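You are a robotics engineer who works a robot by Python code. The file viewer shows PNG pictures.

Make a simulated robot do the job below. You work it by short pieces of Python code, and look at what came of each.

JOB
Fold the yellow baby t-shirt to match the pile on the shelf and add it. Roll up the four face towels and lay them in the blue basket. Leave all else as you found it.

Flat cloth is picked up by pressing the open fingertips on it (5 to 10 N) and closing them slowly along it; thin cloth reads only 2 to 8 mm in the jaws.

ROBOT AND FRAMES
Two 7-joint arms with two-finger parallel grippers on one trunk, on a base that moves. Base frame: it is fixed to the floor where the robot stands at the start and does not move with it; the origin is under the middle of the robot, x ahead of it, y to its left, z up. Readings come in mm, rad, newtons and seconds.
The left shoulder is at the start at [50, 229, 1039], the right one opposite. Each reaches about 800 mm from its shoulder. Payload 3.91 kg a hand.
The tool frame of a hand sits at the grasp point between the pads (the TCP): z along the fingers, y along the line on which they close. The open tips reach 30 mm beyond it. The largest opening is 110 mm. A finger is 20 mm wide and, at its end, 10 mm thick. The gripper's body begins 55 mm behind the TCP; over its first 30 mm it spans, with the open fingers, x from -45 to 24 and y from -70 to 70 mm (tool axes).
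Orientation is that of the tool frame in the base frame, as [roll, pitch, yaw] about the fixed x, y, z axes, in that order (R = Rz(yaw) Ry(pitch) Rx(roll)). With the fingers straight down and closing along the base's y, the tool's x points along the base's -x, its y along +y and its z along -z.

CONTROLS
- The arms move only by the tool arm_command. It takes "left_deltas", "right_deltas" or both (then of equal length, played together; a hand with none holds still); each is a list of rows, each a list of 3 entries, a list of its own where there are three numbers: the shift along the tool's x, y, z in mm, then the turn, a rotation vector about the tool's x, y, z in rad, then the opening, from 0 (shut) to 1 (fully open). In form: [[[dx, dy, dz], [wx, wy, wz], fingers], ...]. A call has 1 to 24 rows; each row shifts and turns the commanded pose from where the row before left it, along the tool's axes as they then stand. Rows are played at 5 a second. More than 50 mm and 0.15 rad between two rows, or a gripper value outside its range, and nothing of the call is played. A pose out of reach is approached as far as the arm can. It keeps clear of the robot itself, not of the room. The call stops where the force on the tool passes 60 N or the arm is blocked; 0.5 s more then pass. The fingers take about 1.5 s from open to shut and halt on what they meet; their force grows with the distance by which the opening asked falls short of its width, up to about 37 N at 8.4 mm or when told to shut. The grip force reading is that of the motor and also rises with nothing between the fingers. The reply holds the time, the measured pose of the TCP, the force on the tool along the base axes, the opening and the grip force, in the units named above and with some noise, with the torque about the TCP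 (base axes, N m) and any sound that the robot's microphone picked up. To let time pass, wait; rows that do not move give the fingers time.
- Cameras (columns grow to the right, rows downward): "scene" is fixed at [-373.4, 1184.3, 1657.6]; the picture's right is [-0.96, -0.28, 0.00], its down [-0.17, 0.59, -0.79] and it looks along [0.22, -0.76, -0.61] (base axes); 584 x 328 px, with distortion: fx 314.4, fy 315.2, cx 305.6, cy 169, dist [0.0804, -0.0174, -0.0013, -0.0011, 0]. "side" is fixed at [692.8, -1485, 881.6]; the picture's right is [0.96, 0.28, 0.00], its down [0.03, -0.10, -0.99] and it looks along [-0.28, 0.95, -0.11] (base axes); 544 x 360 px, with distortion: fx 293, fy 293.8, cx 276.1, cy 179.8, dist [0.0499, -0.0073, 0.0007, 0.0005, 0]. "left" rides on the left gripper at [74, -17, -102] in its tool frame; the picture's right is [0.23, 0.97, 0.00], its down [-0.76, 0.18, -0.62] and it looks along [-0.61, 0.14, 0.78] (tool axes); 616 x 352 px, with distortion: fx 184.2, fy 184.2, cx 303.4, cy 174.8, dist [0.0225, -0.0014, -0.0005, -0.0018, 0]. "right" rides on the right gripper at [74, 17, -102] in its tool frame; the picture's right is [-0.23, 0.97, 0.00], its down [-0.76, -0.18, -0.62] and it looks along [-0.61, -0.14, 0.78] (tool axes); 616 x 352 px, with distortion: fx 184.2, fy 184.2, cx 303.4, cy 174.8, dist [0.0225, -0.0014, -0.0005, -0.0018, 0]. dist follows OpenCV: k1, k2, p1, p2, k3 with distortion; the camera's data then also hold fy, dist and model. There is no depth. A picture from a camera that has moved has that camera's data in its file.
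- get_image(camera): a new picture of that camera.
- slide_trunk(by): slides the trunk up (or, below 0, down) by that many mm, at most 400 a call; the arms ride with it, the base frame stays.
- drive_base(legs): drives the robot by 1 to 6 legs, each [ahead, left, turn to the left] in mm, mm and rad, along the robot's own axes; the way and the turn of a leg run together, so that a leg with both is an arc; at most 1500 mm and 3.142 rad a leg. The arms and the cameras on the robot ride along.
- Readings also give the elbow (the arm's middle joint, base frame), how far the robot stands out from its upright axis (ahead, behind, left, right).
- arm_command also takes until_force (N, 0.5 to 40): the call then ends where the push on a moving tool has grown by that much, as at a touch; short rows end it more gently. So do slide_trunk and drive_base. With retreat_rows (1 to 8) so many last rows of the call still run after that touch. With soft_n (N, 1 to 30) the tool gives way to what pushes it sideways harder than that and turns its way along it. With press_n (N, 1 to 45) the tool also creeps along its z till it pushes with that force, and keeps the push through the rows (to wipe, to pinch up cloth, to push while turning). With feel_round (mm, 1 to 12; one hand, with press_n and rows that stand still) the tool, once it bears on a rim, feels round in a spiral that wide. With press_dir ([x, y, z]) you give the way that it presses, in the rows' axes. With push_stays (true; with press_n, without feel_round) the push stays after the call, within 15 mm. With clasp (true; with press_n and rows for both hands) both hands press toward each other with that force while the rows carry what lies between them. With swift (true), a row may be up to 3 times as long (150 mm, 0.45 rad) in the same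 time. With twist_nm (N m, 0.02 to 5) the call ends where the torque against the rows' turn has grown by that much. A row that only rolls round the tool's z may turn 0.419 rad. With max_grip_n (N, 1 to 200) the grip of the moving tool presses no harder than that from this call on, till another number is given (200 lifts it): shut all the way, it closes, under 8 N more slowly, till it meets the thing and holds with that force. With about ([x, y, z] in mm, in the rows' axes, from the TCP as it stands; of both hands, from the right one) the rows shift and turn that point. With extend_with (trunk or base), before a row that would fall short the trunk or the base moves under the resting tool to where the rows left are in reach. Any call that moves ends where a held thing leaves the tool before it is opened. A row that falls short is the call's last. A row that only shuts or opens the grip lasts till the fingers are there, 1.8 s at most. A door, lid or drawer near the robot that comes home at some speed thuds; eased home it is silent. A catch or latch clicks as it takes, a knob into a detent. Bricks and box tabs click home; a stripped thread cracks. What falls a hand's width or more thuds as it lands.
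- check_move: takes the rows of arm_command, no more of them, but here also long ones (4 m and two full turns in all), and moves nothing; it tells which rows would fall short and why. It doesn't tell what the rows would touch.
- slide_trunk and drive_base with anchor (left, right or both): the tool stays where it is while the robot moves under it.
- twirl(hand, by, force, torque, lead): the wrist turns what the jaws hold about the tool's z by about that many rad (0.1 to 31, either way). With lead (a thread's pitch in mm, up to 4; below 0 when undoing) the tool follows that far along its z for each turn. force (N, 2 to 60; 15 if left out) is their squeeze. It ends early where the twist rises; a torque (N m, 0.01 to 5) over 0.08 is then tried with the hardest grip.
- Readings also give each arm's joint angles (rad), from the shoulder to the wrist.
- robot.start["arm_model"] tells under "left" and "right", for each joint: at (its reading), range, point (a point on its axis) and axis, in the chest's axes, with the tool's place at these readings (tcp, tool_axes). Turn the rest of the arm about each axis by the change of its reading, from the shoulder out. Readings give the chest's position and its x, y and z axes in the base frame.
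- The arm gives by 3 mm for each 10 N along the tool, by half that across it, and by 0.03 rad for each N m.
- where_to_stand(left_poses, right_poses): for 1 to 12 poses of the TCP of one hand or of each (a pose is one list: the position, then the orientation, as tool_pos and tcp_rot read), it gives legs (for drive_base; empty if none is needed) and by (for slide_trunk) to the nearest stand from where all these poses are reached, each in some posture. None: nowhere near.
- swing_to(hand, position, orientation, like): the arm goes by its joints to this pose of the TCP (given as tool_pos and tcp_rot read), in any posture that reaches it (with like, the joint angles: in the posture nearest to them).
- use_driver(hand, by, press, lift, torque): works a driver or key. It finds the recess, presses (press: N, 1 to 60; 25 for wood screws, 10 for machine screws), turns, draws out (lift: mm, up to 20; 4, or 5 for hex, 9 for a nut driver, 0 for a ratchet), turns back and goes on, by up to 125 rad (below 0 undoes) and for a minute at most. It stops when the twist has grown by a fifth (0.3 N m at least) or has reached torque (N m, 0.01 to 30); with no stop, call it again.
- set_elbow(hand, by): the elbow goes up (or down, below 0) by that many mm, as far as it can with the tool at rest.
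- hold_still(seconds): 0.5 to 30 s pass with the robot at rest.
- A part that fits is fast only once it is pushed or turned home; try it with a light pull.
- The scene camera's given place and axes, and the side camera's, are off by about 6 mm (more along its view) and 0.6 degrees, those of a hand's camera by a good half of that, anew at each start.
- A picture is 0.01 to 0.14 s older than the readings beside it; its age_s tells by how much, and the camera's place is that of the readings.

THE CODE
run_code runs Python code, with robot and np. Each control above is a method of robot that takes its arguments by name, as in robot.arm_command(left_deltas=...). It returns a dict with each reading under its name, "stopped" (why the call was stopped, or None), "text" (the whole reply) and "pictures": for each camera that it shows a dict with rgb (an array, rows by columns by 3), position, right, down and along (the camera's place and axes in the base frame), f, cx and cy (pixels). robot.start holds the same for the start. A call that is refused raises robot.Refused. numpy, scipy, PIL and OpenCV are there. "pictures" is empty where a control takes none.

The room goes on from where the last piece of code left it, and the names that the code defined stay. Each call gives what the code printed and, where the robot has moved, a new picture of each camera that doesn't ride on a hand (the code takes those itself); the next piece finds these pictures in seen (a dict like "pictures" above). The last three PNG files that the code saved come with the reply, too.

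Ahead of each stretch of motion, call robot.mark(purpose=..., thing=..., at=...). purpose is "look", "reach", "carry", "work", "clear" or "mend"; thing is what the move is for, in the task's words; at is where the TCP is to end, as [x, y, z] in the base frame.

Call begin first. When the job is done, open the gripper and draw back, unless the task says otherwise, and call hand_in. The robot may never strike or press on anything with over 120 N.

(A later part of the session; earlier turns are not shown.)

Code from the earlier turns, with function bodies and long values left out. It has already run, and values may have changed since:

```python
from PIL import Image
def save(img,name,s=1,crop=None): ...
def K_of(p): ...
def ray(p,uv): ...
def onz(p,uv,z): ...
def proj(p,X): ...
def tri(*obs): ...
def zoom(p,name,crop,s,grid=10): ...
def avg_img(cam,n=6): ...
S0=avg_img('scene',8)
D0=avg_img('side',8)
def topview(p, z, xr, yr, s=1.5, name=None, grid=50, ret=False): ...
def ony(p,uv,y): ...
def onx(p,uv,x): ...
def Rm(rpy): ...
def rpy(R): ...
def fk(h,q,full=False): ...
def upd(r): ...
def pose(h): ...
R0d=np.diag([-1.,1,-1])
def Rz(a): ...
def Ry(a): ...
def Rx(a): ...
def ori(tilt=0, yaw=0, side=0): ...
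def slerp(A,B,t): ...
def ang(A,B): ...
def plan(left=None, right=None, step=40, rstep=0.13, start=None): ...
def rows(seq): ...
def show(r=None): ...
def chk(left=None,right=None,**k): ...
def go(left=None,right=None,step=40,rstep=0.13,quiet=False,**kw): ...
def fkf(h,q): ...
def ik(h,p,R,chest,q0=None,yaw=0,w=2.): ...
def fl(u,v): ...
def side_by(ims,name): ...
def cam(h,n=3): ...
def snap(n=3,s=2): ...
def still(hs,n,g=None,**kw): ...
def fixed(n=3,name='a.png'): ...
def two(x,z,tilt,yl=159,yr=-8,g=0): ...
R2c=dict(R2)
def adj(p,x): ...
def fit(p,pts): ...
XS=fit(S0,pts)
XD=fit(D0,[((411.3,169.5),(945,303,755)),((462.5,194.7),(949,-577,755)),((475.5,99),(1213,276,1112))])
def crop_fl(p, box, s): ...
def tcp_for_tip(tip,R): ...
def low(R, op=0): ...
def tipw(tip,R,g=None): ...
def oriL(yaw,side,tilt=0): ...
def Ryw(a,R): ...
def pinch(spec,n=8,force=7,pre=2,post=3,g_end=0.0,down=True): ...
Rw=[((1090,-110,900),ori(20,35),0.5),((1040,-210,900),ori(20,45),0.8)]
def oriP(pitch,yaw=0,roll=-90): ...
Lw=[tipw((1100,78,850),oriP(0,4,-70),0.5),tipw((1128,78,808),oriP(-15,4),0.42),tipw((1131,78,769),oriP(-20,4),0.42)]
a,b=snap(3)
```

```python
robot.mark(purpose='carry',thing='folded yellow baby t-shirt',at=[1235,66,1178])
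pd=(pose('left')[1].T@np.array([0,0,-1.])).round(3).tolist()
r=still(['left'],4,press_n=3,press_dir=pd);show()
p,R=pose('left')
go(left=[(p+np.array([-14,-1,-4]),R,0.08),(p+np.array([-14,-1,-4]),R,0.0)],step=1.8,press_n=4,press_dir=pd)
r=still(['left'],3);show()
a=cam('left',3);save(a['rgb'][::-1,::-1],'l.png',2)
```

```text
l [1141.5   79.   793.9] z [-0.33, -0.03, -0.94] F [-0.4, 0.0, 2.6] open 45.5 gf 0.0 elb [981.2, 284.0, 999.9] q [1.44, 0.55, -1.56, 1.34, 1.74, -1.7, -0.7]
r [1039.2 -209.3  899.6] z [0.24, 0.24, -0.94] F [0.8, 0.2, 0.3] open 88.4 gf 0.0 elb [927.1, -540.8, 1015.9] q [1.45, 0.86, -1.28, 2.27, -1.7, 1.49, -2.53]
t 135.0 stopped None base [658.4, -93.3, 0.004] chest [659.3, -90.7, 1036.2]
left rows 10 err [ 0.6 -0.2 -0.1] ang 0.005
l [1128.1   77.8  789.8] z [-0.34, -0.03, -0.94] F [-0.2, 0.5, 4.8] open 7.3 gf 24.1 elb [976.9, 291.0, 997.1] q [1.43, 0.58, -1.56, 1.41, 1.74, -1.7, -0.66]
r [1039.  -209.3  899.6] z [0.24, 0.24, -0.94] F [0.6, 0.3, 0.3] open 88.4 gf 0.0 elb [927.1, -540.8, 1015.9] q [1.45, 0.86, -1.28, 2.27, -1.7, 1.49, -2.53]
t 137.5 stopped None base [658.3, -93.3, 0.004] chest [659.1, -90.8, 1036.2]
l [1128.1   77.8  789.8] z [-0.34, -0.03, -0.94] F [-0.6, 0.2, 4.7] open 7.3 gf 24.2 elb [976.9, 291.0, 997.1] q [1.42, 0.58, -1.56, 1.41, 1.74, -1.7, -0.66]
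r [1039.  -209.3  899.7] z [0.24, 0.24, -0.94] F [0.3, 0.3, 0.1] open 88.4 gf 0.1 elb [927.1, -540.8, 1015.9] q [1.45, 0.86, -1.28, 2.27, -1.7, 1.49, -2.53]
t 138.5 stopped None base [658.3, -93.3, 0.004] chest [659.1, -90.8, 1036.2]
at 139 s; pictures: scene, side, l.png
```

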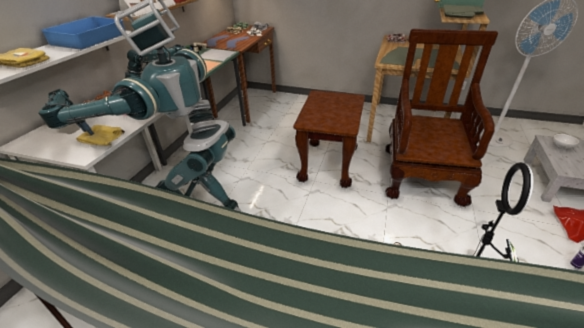

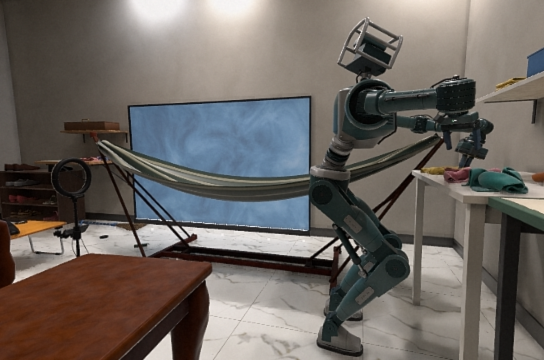

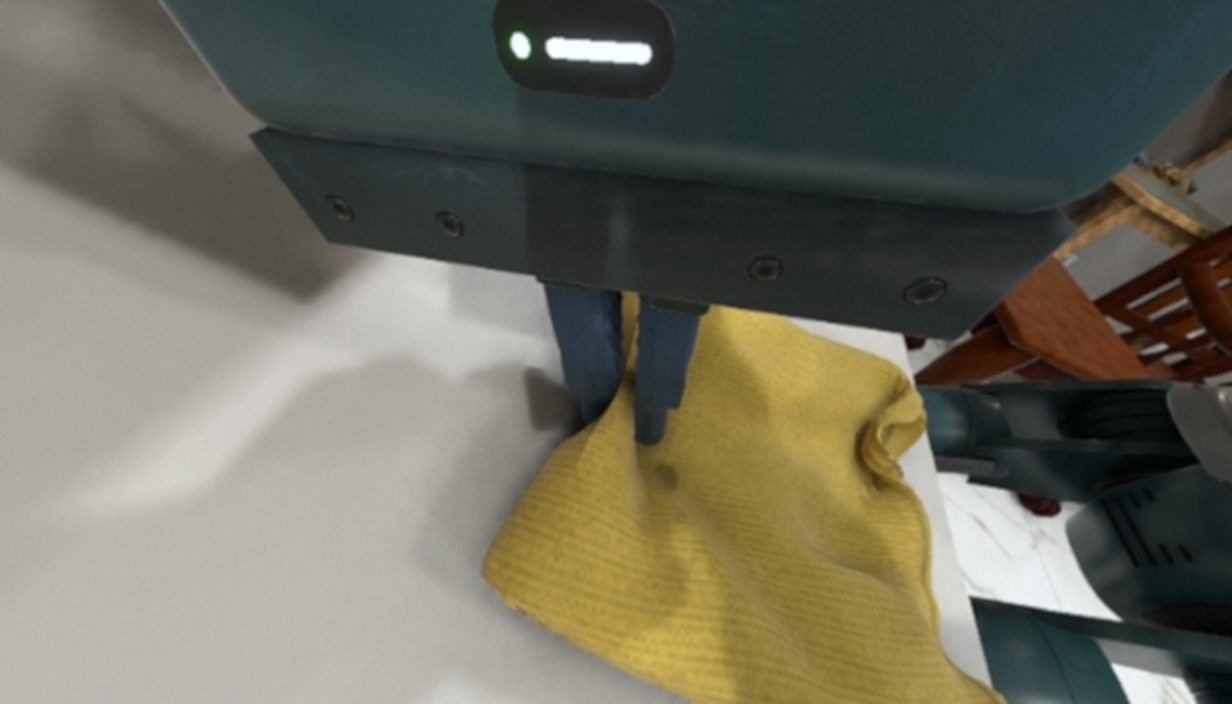

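```python
Lw=[tipw((1116,77,780),oriP(-22,4),0),tipw((1102,76,825),oriP(-25,4)),tipw((1070,74,878),oriP(-20,3)),tipw((1035,72,925),oriP(-5,2)),tipw((1030,70,970),oriP(8,1))]
Rw=[((1039,-209,900),ori(20,45))]*2+[((1035,-215,905),ori(24,50)),((1030,-225,915),ori(30,55)),((1025,-235,925),ori(35,58))]
chk(left=Lw,right=Rw)
go(left=Lw,step=[7,14,16,16,16])
a,b=snap(2);S,D=fixed()
```

```text
every row is in reach
left rows 20 err [-0.3  0.1 -1.6] ang 0.003
l [1025.5   70.   998.1] z [0.14, 0.01, -0.99] F [0.2, -0.2, -0.1] open 7.0 gf 24.1 elb [924.0, 350.0, 1109.9] q [1.89, 0.81, -1.39, 2.12, 1.84, -1.78, -0.21]
r [1039.1 -209.3  899.7] z [0.24, 0.24, -0.94] F [0.3, 0.4, -0.1] open 88.4 gf 0.1 elb [927.1, -540.8, 1015.9] q [1.45, 0.86, -1.28, 2.27, -1.7, 1.5, -2.53]
t 142.9 stopped None base [658.3, -93.3, 0.004] chest [659.2, -90.7, 1035.5]
at 150 s; pictures: scene, side, l.png, r.png, a.png
```

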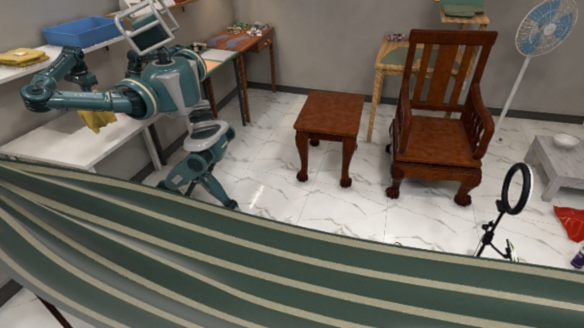

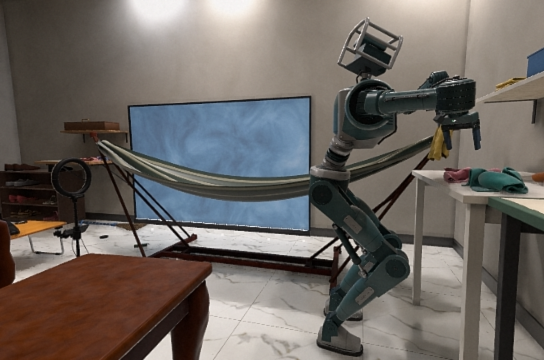

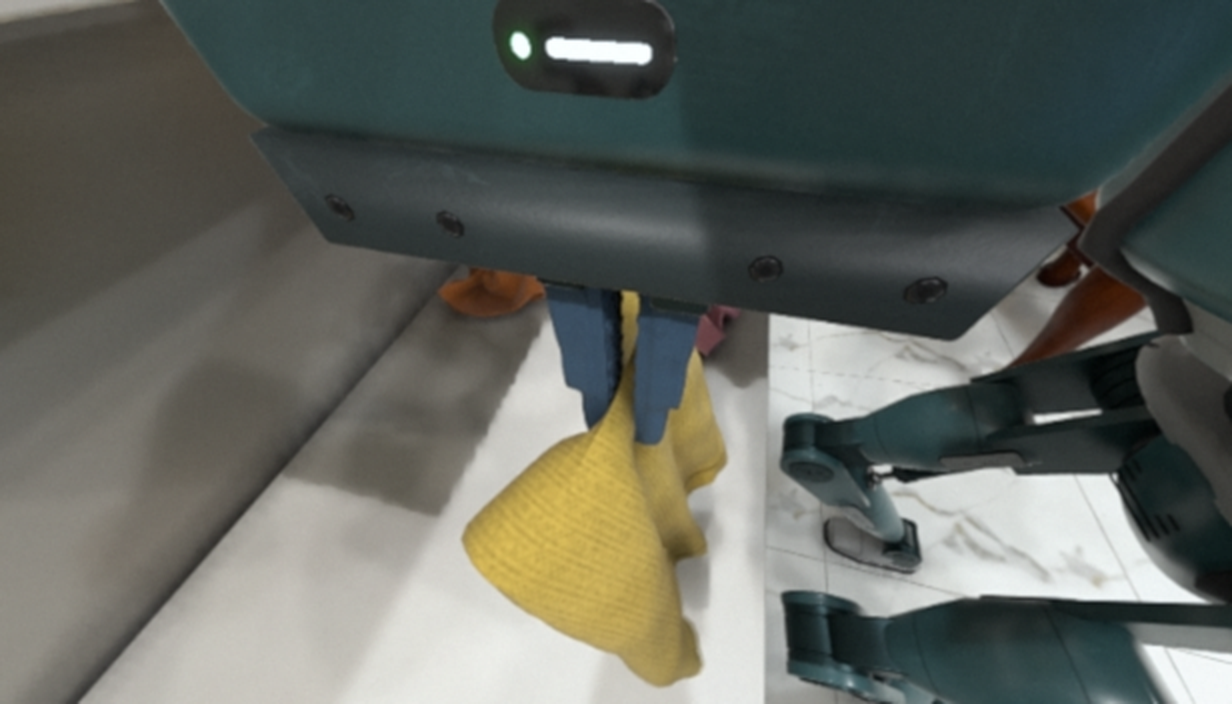

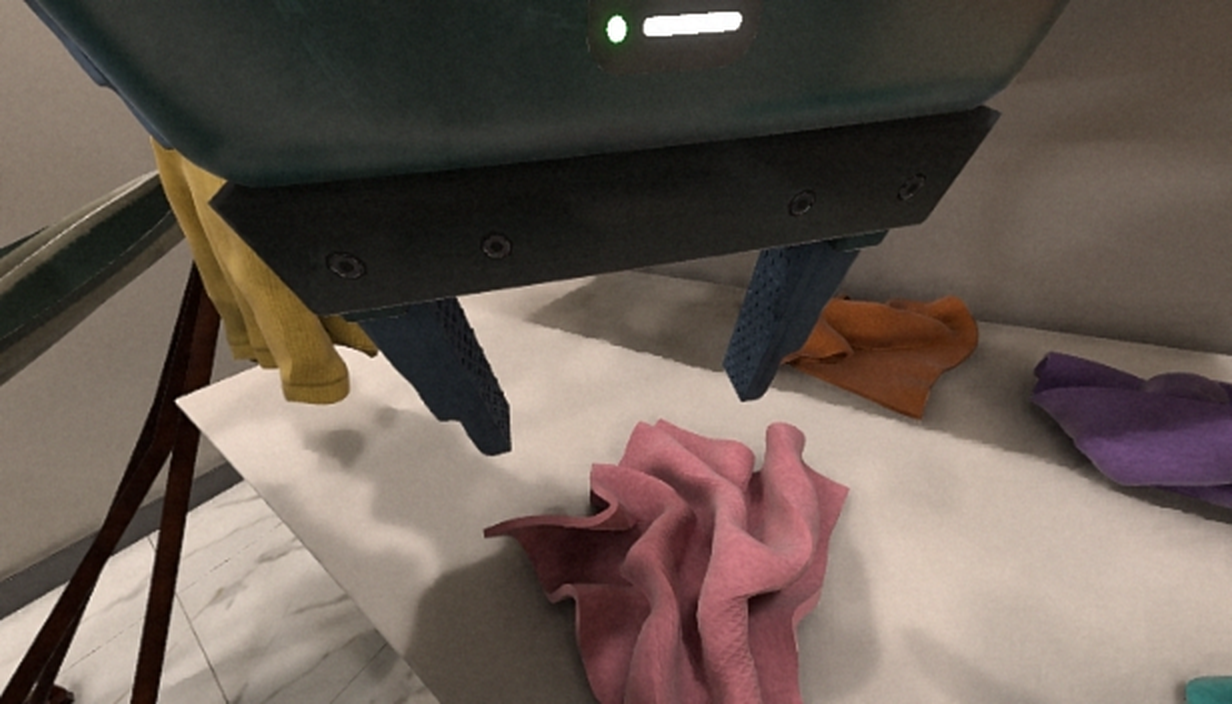

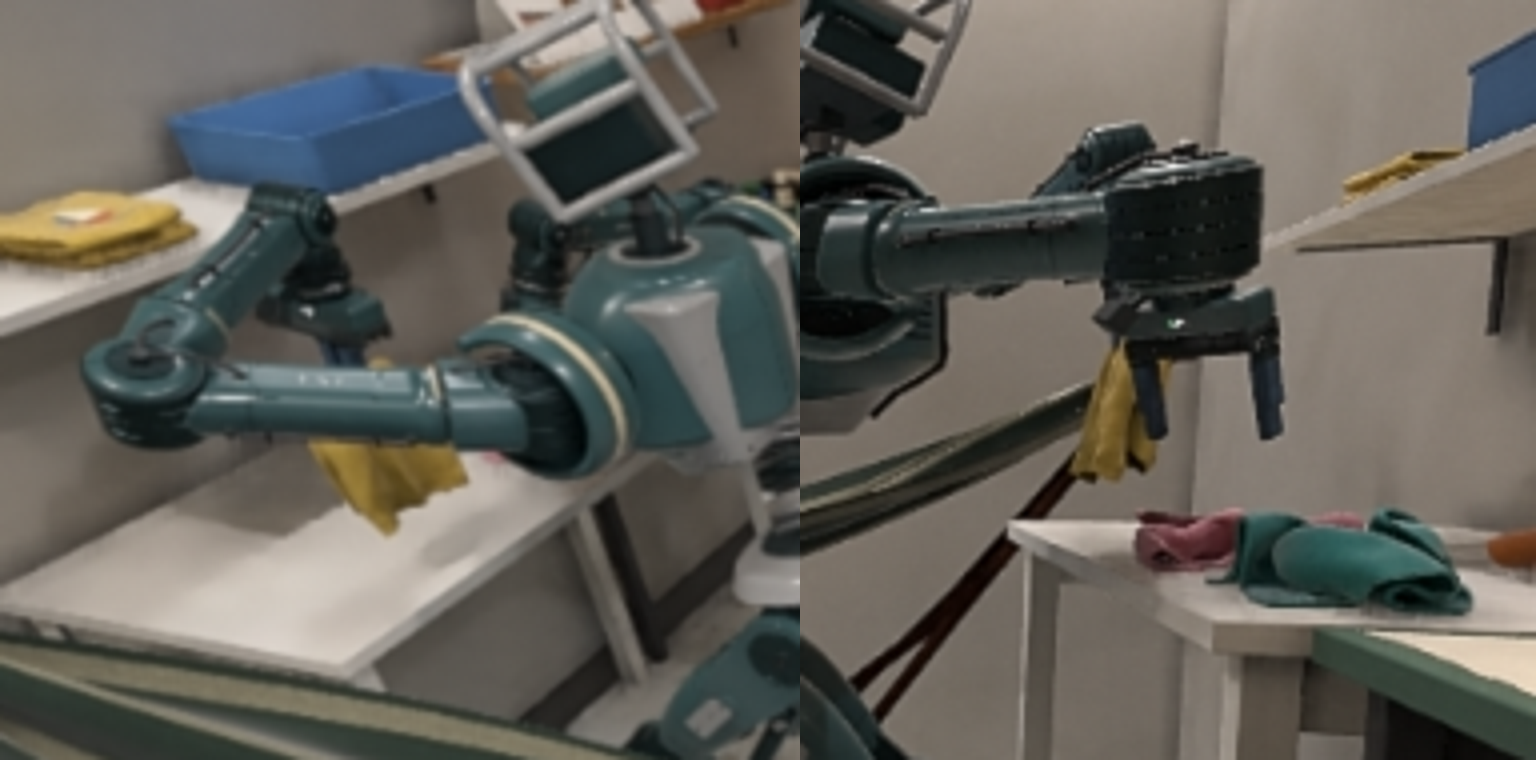

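```python
Lw=[tipw((1025,68,1100),oriP(15,0),0),tipw((1050,66,1230),oriP(35,0)),tipw((1120,66,1305),oriP(58,0)),tipw((1200,66,1315),oriP(68,0))]
chk(left=Lw)
go(left=Lw,step=[26,26,22,20])
a=cam('left',1);save(a['rgb'][::-1,::-1],'l.png',2)
S=avg_img('scene',2);D=avg_img('side',2)
side_by([Image.fromarray(S['rgb']).crop((0,0,120,100)).resize((840,700),Image.BICUBIC),Image.fromarray(D['rgb']).crop((434,10,544,110)).resize((770,700),Image.BICUBIC)],'a.png')
```

```text
every row is in reach
left rows 20 err [ 0.4 -0.2 -0.7] ang 0.004
l [1172.6   65.8 1325.5] z [0.93, -0.0, -0.37] F [0.4, -0.1, 0.1] open 6.8 gf 23.4 elb [876.1, 295.9, 1244.9] q [2.47, 0.6, -1.57, 1.53, 1.34, -1.4, -0.61]
r [1039.2 -209.2  899.6] z [0.24, 0.24, -0.94] F [0.4, 0.2, 0.3] open 88.4 gf 0.0 elb [927.1, -540.8, 1015.9] q [1.45, 0.86, -1.28, 2.27, -1.7, 1.5, -2.53]
t 158.4 stopped None base [658.3, -93.3, 0.004] chest [659.3, -90.6, 1035.7]
at 162 s; pictures: scene, side, l.png, a.png
```

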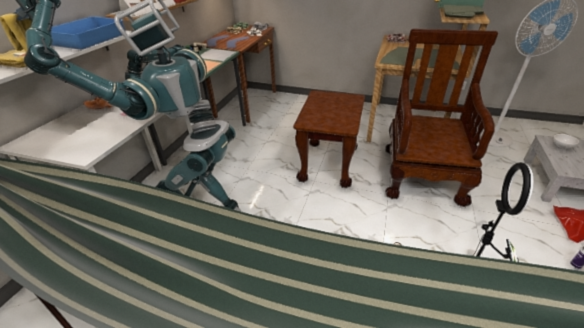

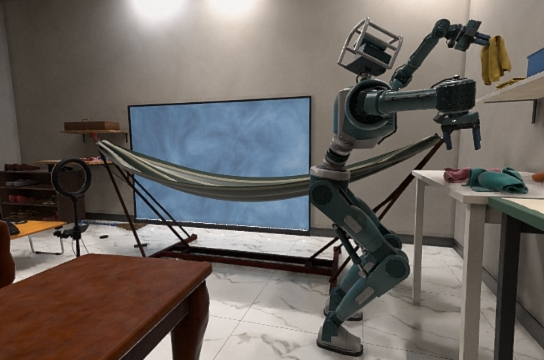

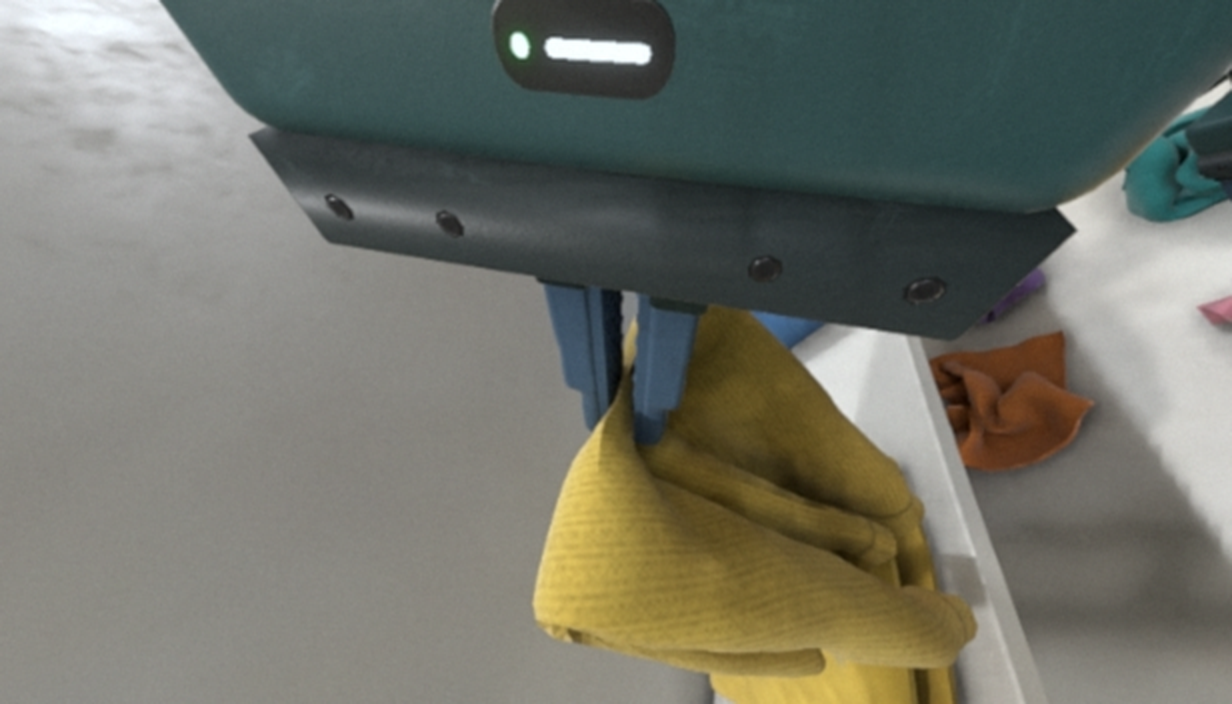

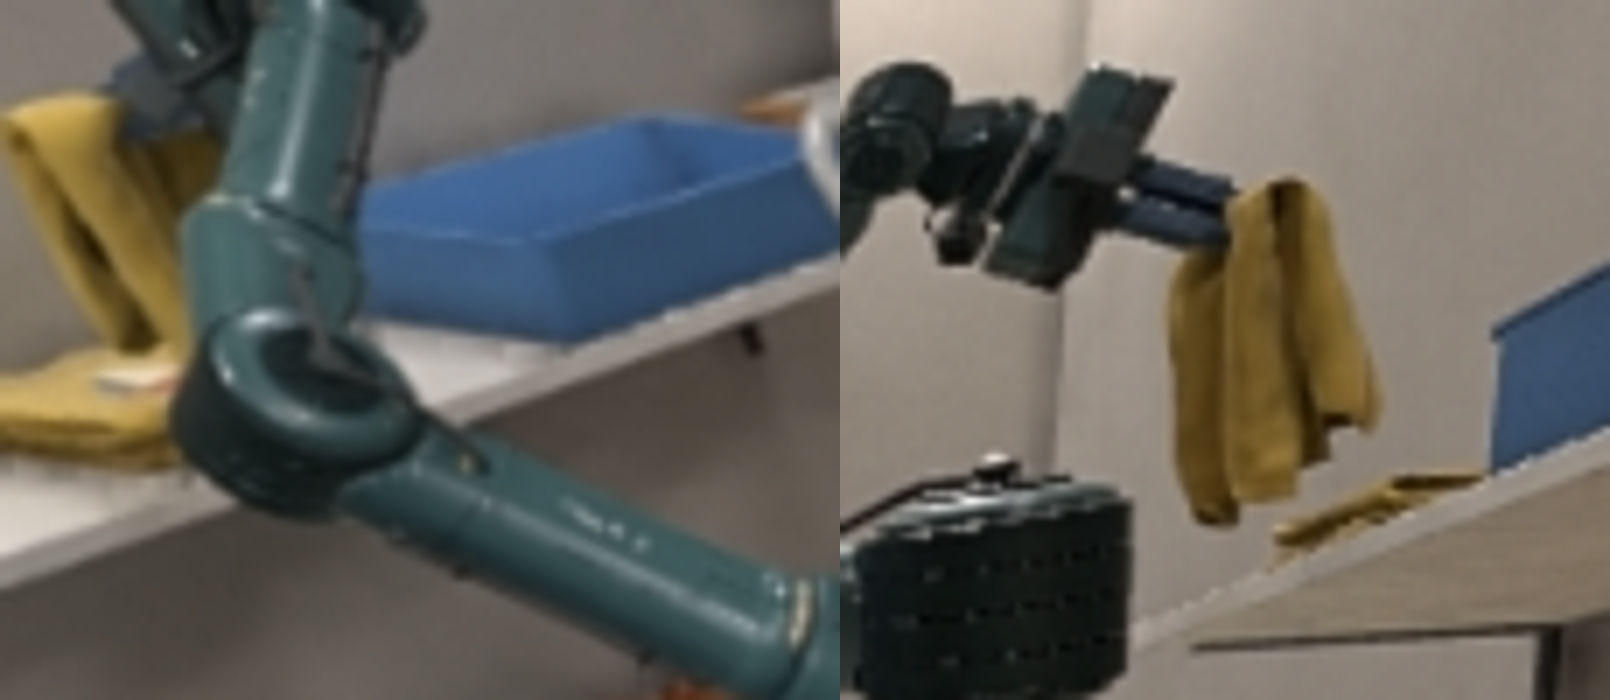

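```python
a=cam('left',2);D=adj(avg_img('side',3),XD)
print('hem L',tri((a,fl(965,632)),(D,(487.6,84.6))),'hem R',tri((a,fl(912,495)),(D,(495,81))),'fold L',ony(a,fl(538,615),135))
print('pile',ony(D,(496,86),136),ony(D,(512,77.5),-5),ony(D,(525,77.5),-5))
r=upd(robot.slide_trunk(by=70));show()
Lw=[tipw((1300,66,1380),oriP(72,0),0),tipw((1398,66,1368),oriP(75,0))]
chk(left=Lw)
```

```text
hem L (array([1201.5,   96.7, 1150. ]), [1.0, 1.0]) hem R (array([1207.4,   39.5, 1152.7]), [0.2, 0.2]) fold L [1178.4  135.  1328.5]
pile [1245.2  136.  1147.3] [1247.8   -5.  1153.6] [1289.9   -5.  1149.9]
l [1173.3   66.2 1395. ] z [0.93, -0.0, -0.37] F [0.7, 0.2, 0.4] open 6.8 gf 22.8 elb [874.9, 297.0, 1316.0] q [2.47, 0.6, -1.57, 1.54, 1.34, -1.4, -0.61]
r [1039.3 -209.3  968.8] z [0.24, 0.24, -0.94] F [0.4, 0.4, 0.3] open 88.4 gf 0.1 elb [927.0, -540.8, 1085.0] q [1.45, 0.86, -1.28, 2.27, -1.71, 1.49, -2.53]
t 163.1 stopped None base [658.4, -93.3, 0.004] chest [659.6, -90.7, 1106.2]
every row is in reach
at 164 s; pictures: scene, side
```

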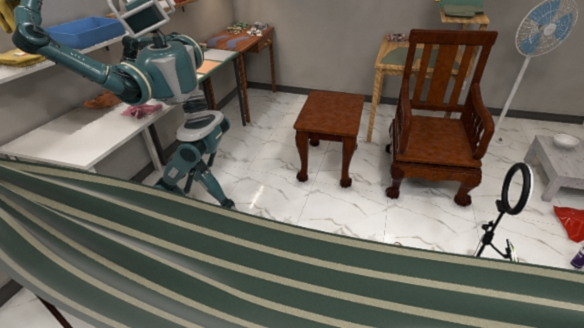

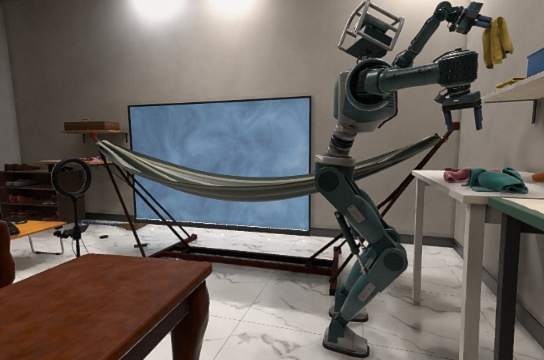

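```python
Lw=[tipw((1290,66,1372),oriP(72,0),0),tipw((1370,66,1352),oriP(75,0)),tipw((1398,66,1342),oriP(75,0)),tipw((1399,66,1326),oriP(75,0)),tipw((1376,66,1312),oriP(75,0)),tipw((1338,66,1290),oriP(75,0))]
go(left=Lw,step=[24,18,9,6,10,12])
a=cam('left',1);save(a['rgb'][::-1,::-1],'l.png',2)
def shelfview(n=2):
    S=avg_img('scene',n);D=avg_img('side',n)
    side_by([Image.fromarray(S['rgb']).crop((0,0,120,100)).resize((840,700),Image.BICUBIC),Image.fromarray(D['rgb']).crop((434,10,544,110)).resize((770,700),Image.BICUBIC)],'a.png');return S,D
S,D=shelfview()
```

```text
left rows 23 err [-1.   0.5  0.6] ang 0.003
l [1308.    66.5 1298.4] z [0.97, 0.0, -0.26] F [0.7, 0.4, 0.2] open 6.8 gf 23.7 elb [936.0, 284.1, 1261.0] q [2.18, 0.55, -1.69, 1.44, 0.97, -1.05, -0.49]
r [1039.1 -209.2  969.6] z [0.24, 0.24, -0.94] F [0.5, 0.1, 0.3] open 88.4 gf 0.0 elb [927.1, -541.0, 1085.8] q [1.45, 0.86, -1.28, 2.27, -1.7, 1.5, -2.53]
t 169.5 stopped None base [658.3, -93.3, 0.004] chest [659.4, -90.7, 1106.1]
at 170 s; pictures: scene, side, l.png, a.png
```

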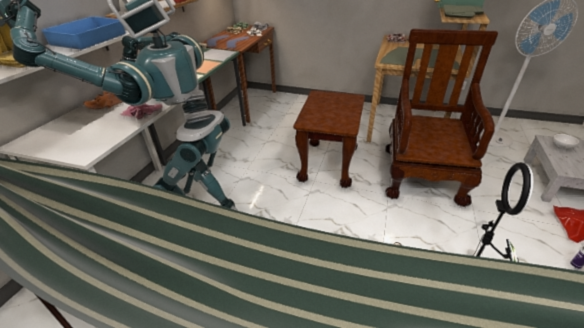

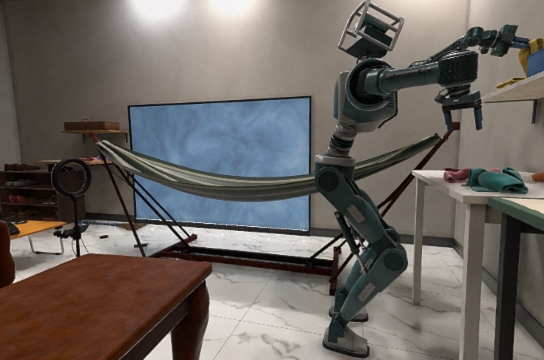

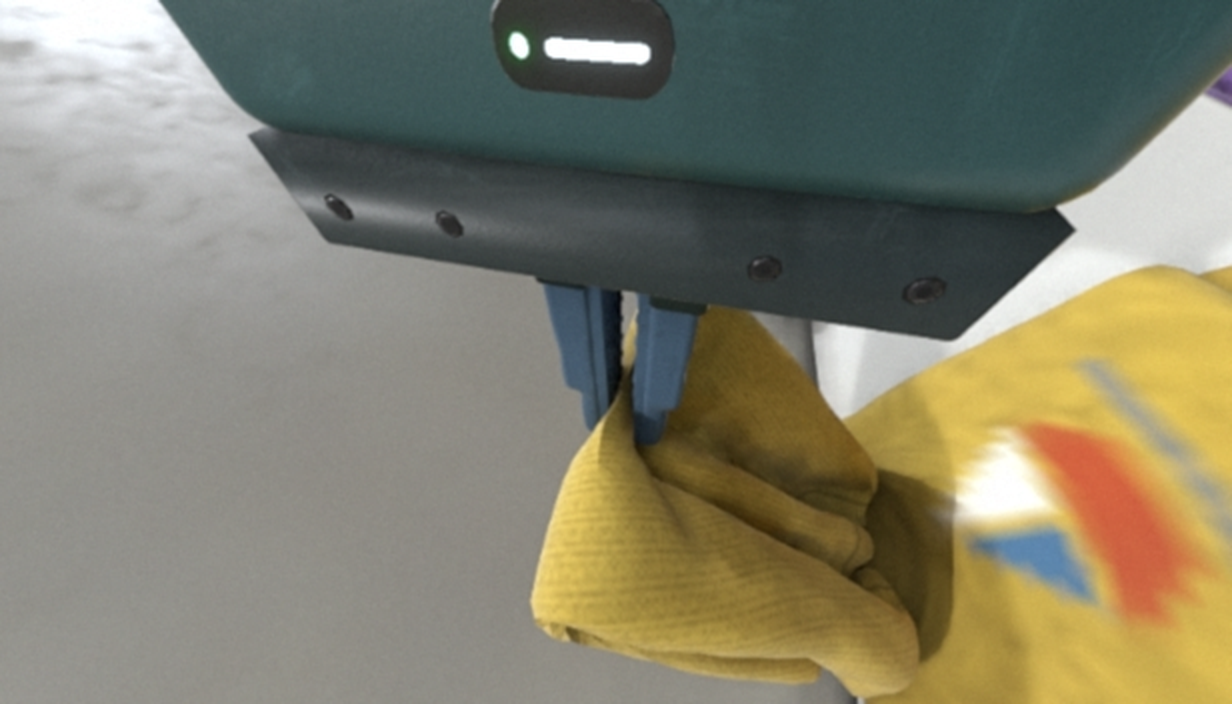

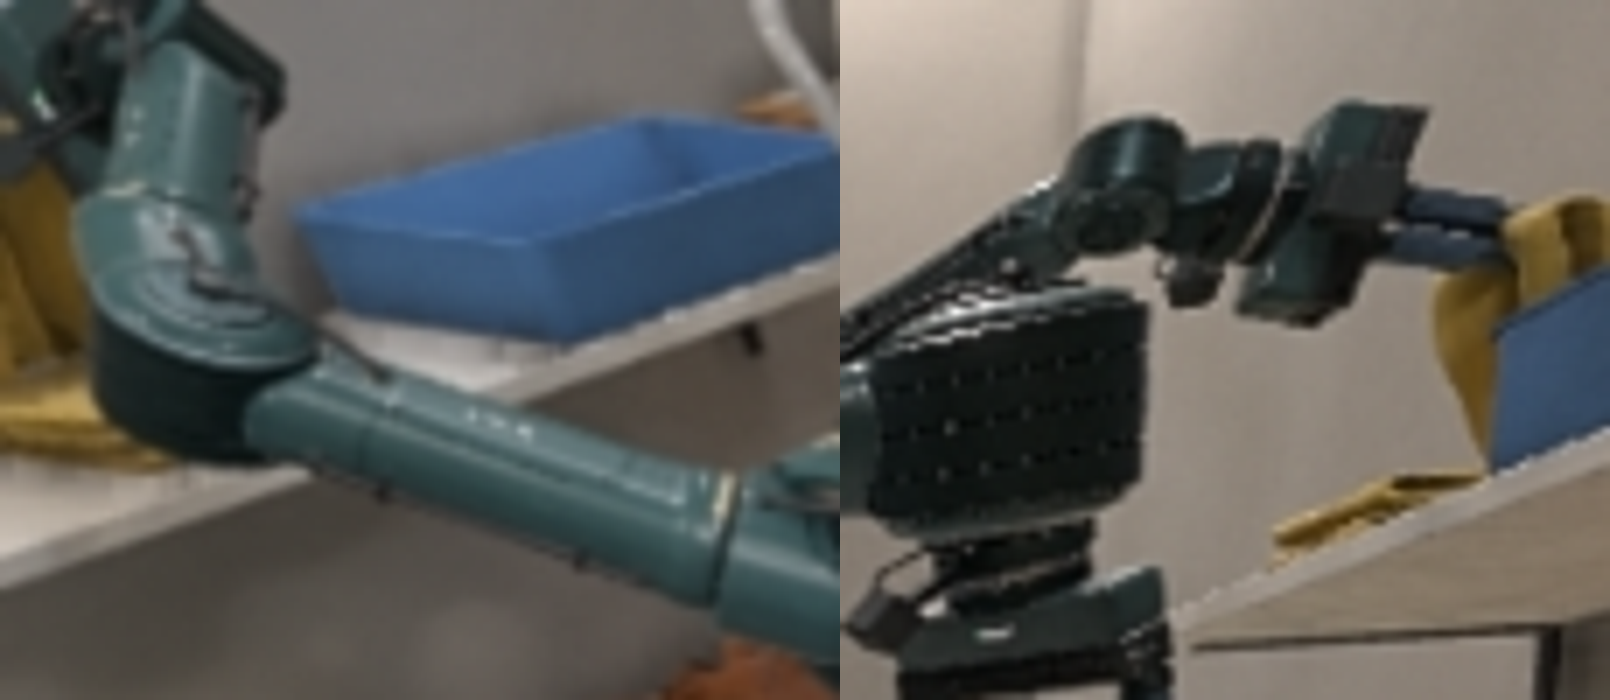

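```python
print('pile hull/ sail',onz(a,fl(1015,430),1152),onz(a,fl(1155,620),1152),'right edge',onz(a,fl(1000,335),1148),onz(a,fl(1160,265),1148))
Lw=[tipw((1298,66,1256),oriP(75,0),0),tipw((1266,66,1214),oriP(75,0)),tipw((1250,66,1184),oriP(75,0))]
go(left=Lw,step=[12,12,10])
a=cam('left',2);save(a['rgb'][::-1,::-1],'l.png',2)
S,D=shelfview(3)
```

```text
pile hull/ sail [1297.4   39.7 1152. ] [1288.2   98.6 1152. ] right edge [1289.6   -4.8 1148. ] [1244.4    1.1 1148. ]
left rows 14 err [-0.1  0.  -0.6] ang 0.004
l [1220.9   66.  1191.2] z [0.97, 0.0, -0.26] F [0.9, 0.4, 0.9] open 6.8 gf 22.4 elb [911.1, 339.0, 1230.0] q [2.14, 0.76, -1.78, 2.0, 0.73, -1.21, -0.11]
r [1039.1 -209.   969.7] z [0.24, 0.24, -0.94] F [0.5, 0.3, 0.2] open 88.4 gf 0.2 elb [927.1, -541.1, 1085.1] q [1.45, 0.86, -1.27, 2.27, -1.7, 1.5, -2.53]
t 173.1 stopped None base [658.3, -93.3, 0.004] chest [659.5, -90.7, 1105.5]
at 173 s; pictures: scene, side, l.png, a.png
```

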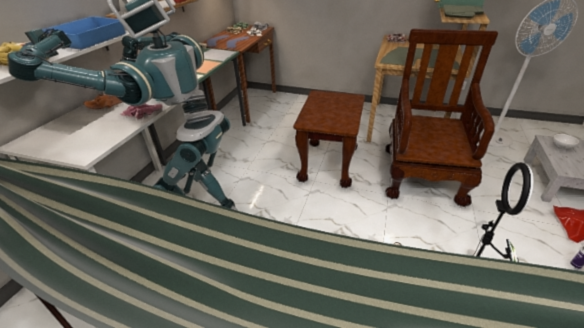

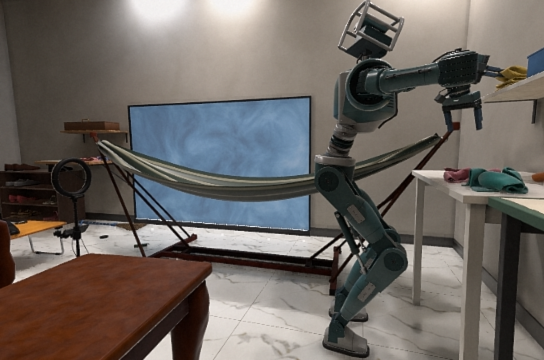

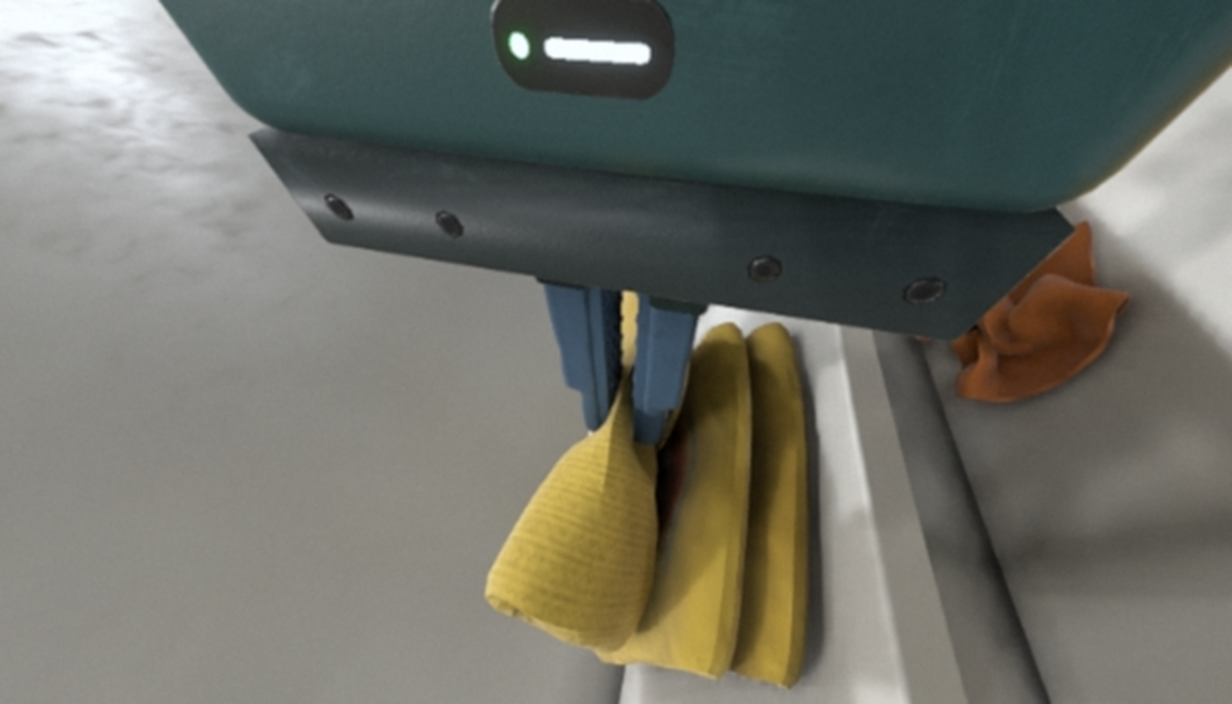

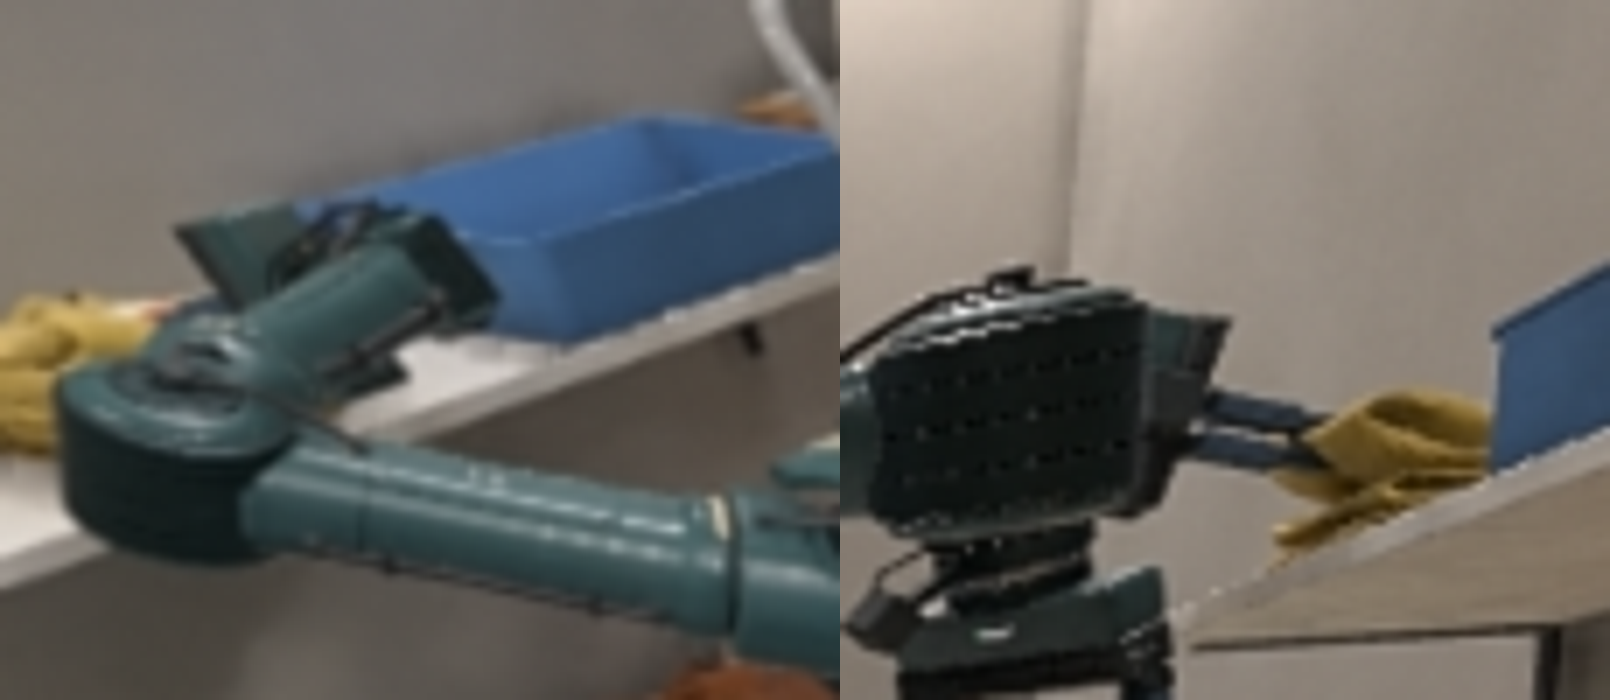

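```python
go(left=[tipw((1249,67,1170),oriP(75,0),0)],step=7,quiet=True)
robot.mark(purpose='clear',thing='folded yellow baby t-shirt',at=[1195,60,1275])
Lw=[tipw((1248,67,1174),oriP(75,0),0.16),tipw((1246,67,1179),oriP(75,0),0.3),tipw((1236,67,1180),oriP(75,0),0.34),tipw((1205,67,1184),oriP(75,0),0.4),tipw((1185,66,1215),oriP(60,0,-70),0.6),((1200,70,1275),ori(22,0),1.0)]
go(left=Lw,step=[2,3,5,10,25,35])
a=cam('left',4);save(a['rgb'][::-1,::-1],'l.png',2)
S,D=shelfview(4)
topview(a,1175,(1180,1480),(-100,200),3,'b.png',grid=20)
```

```text
left rows 26 err [-0.2 -0.3 -0.7] ang 0.003
l [1199.8   69.7 1274.3] z [0.38, -0.0, -0.93] F [0.2, 0.2, 0.5] open 109.6 gf 0.1 elb [941.1, 239.0, 1286.0] q [2.23, 0.39, -1.51, 1.06, 1.71, -1.83, 0.69]
r [1039.1 -208.9  969.5] z [0.24, 0.24, -0.94] F [0.5, 0.3, 0.4] open 88.4 gf 0.0 elb [927.1, -541.1, 1085.1] q [1.45, 0.86, -1.28, 2.27, -1.7, 1.5, -2.53]
t 180.5 stopped None base [658.3, -93.3, 0.004] chest [659.4, -90.8, 1106.0]
at 181 s; pictures: scene, side, l.png, a.png, b.png
```

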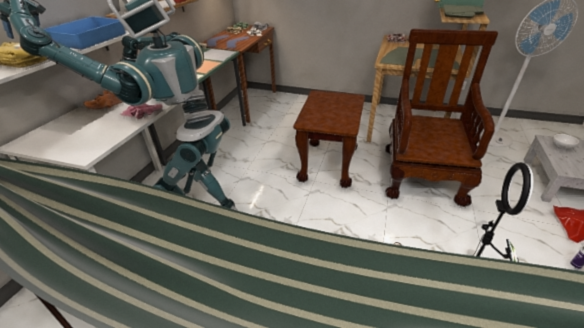

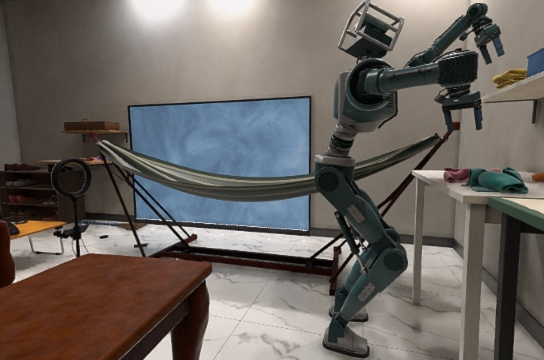

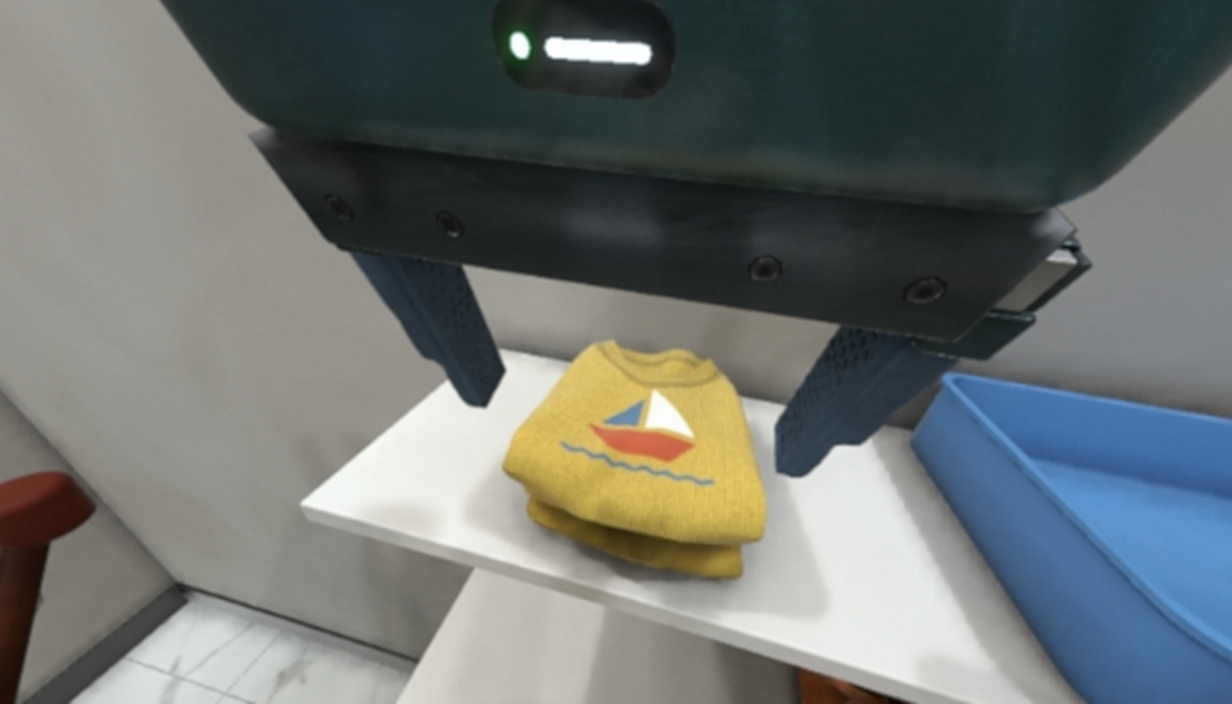

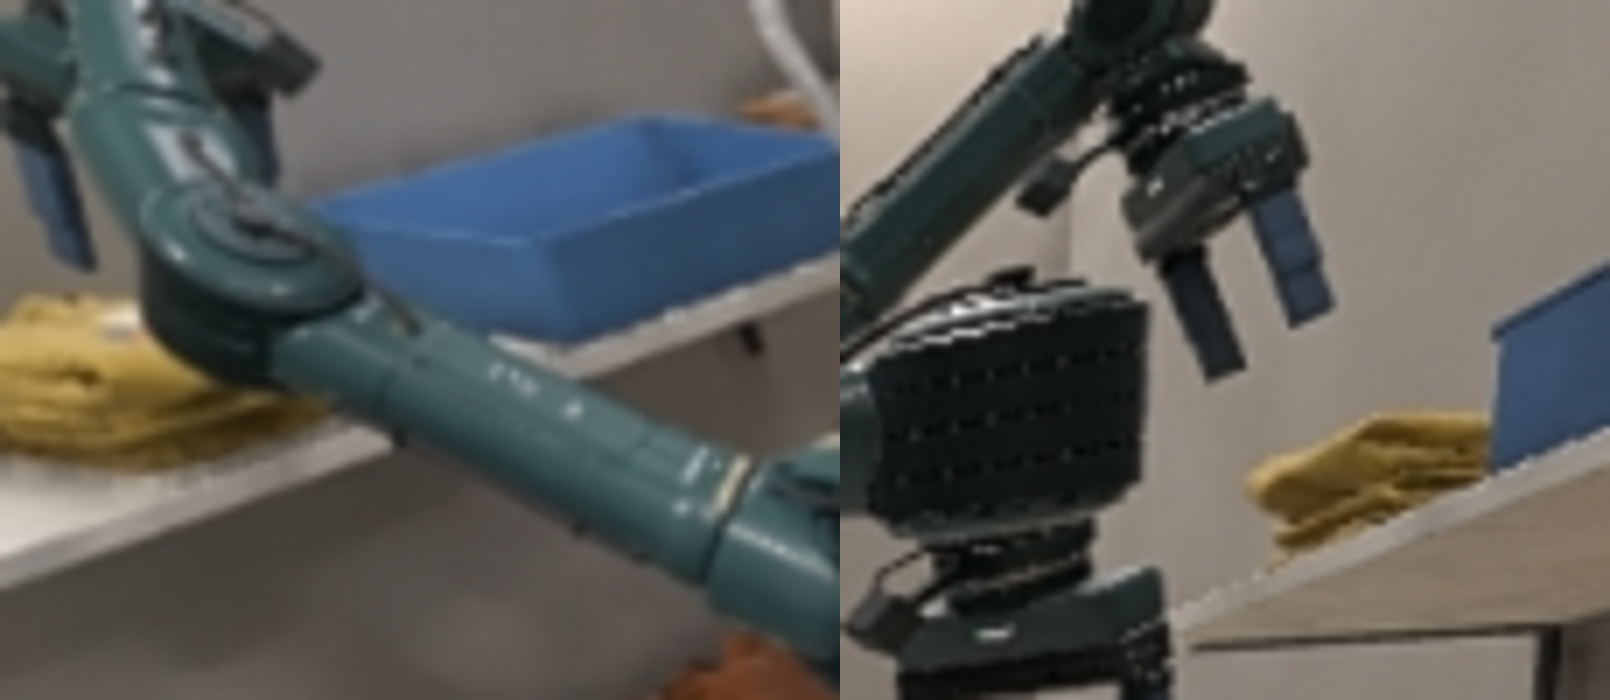

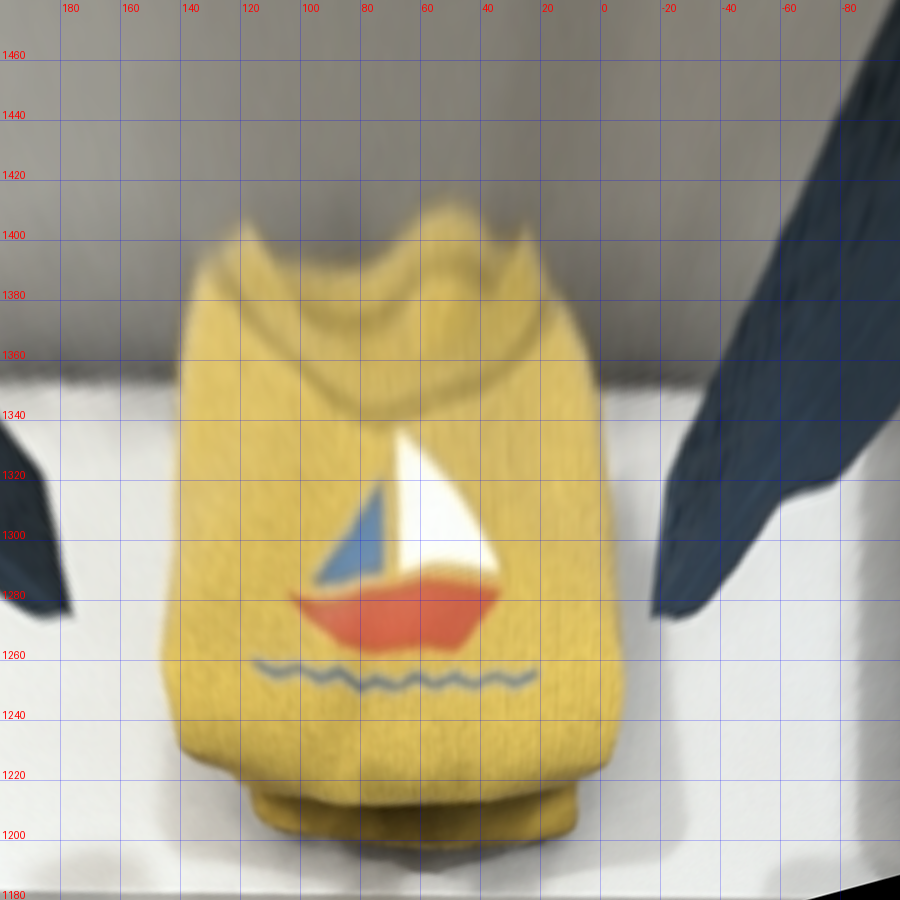

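```python
Lsh=a
print('basket far-left rim',tri((Lsh,fl(946,376)),(adj(S0,XS),(41.5,29.3))))
print('basket near-left rim',tri((adj(D0,XD),(527,56.5)),(adj(S0,XS),(76,34))))
for z in (1190,1195): print(z,[onz(adj(S0,XS),uv,z) for uv in [(76,34),(122,19),(92,16),(41.5,29.3)]])
print('base', [onz(adj(S0,XS),uv,1112) for uv in [(80.5,48.5),(125,33),(48.5,44)]], onz(Lsh,fl(1085,700),1112),onz(Lsh,fl(912,445),1112))
b=cam('right',5);save(b['rgb'][::-1,::-1],'r.png',2)
topview(b,765,(930,1450),(-600,-80),1.8,'a.png')
topview(R2c,765,(930,1230),(-600,-100),2.6,'b.png')
```

```text
basket far-left rim (array([1412.9, -163.1, 1194.6]), [3.1, 3.1])
basket near-left rim (array([1221.8, -171.9, 1189.8]), [0.8, 0.8])
1190 [array([1218.2, -168.7, 1190. ]), array([1231.8, -509. , 1190. ]), array([1433.8, -503.9, 1190. ]), array([1434.9, -175.8, 1190. ])]
1195 [array([1201.4, -154.4, 1195. ]), array([1214.9, -491.2, 1195. ]), array([1414.7, -486.1, 1195. ]), array([1415.8, -161.5, 1195. ])]
base [array([1249.5, -183.9, 1112. ]), array([1246. , -509.1, 1112. ]), array([1455.5, -188.6, 1112. ])] [1230.6 -177.3 1112. ] [1420.2 -179.  1112. ]
at 181 s; pictures: r.png, a.png, b.png
```

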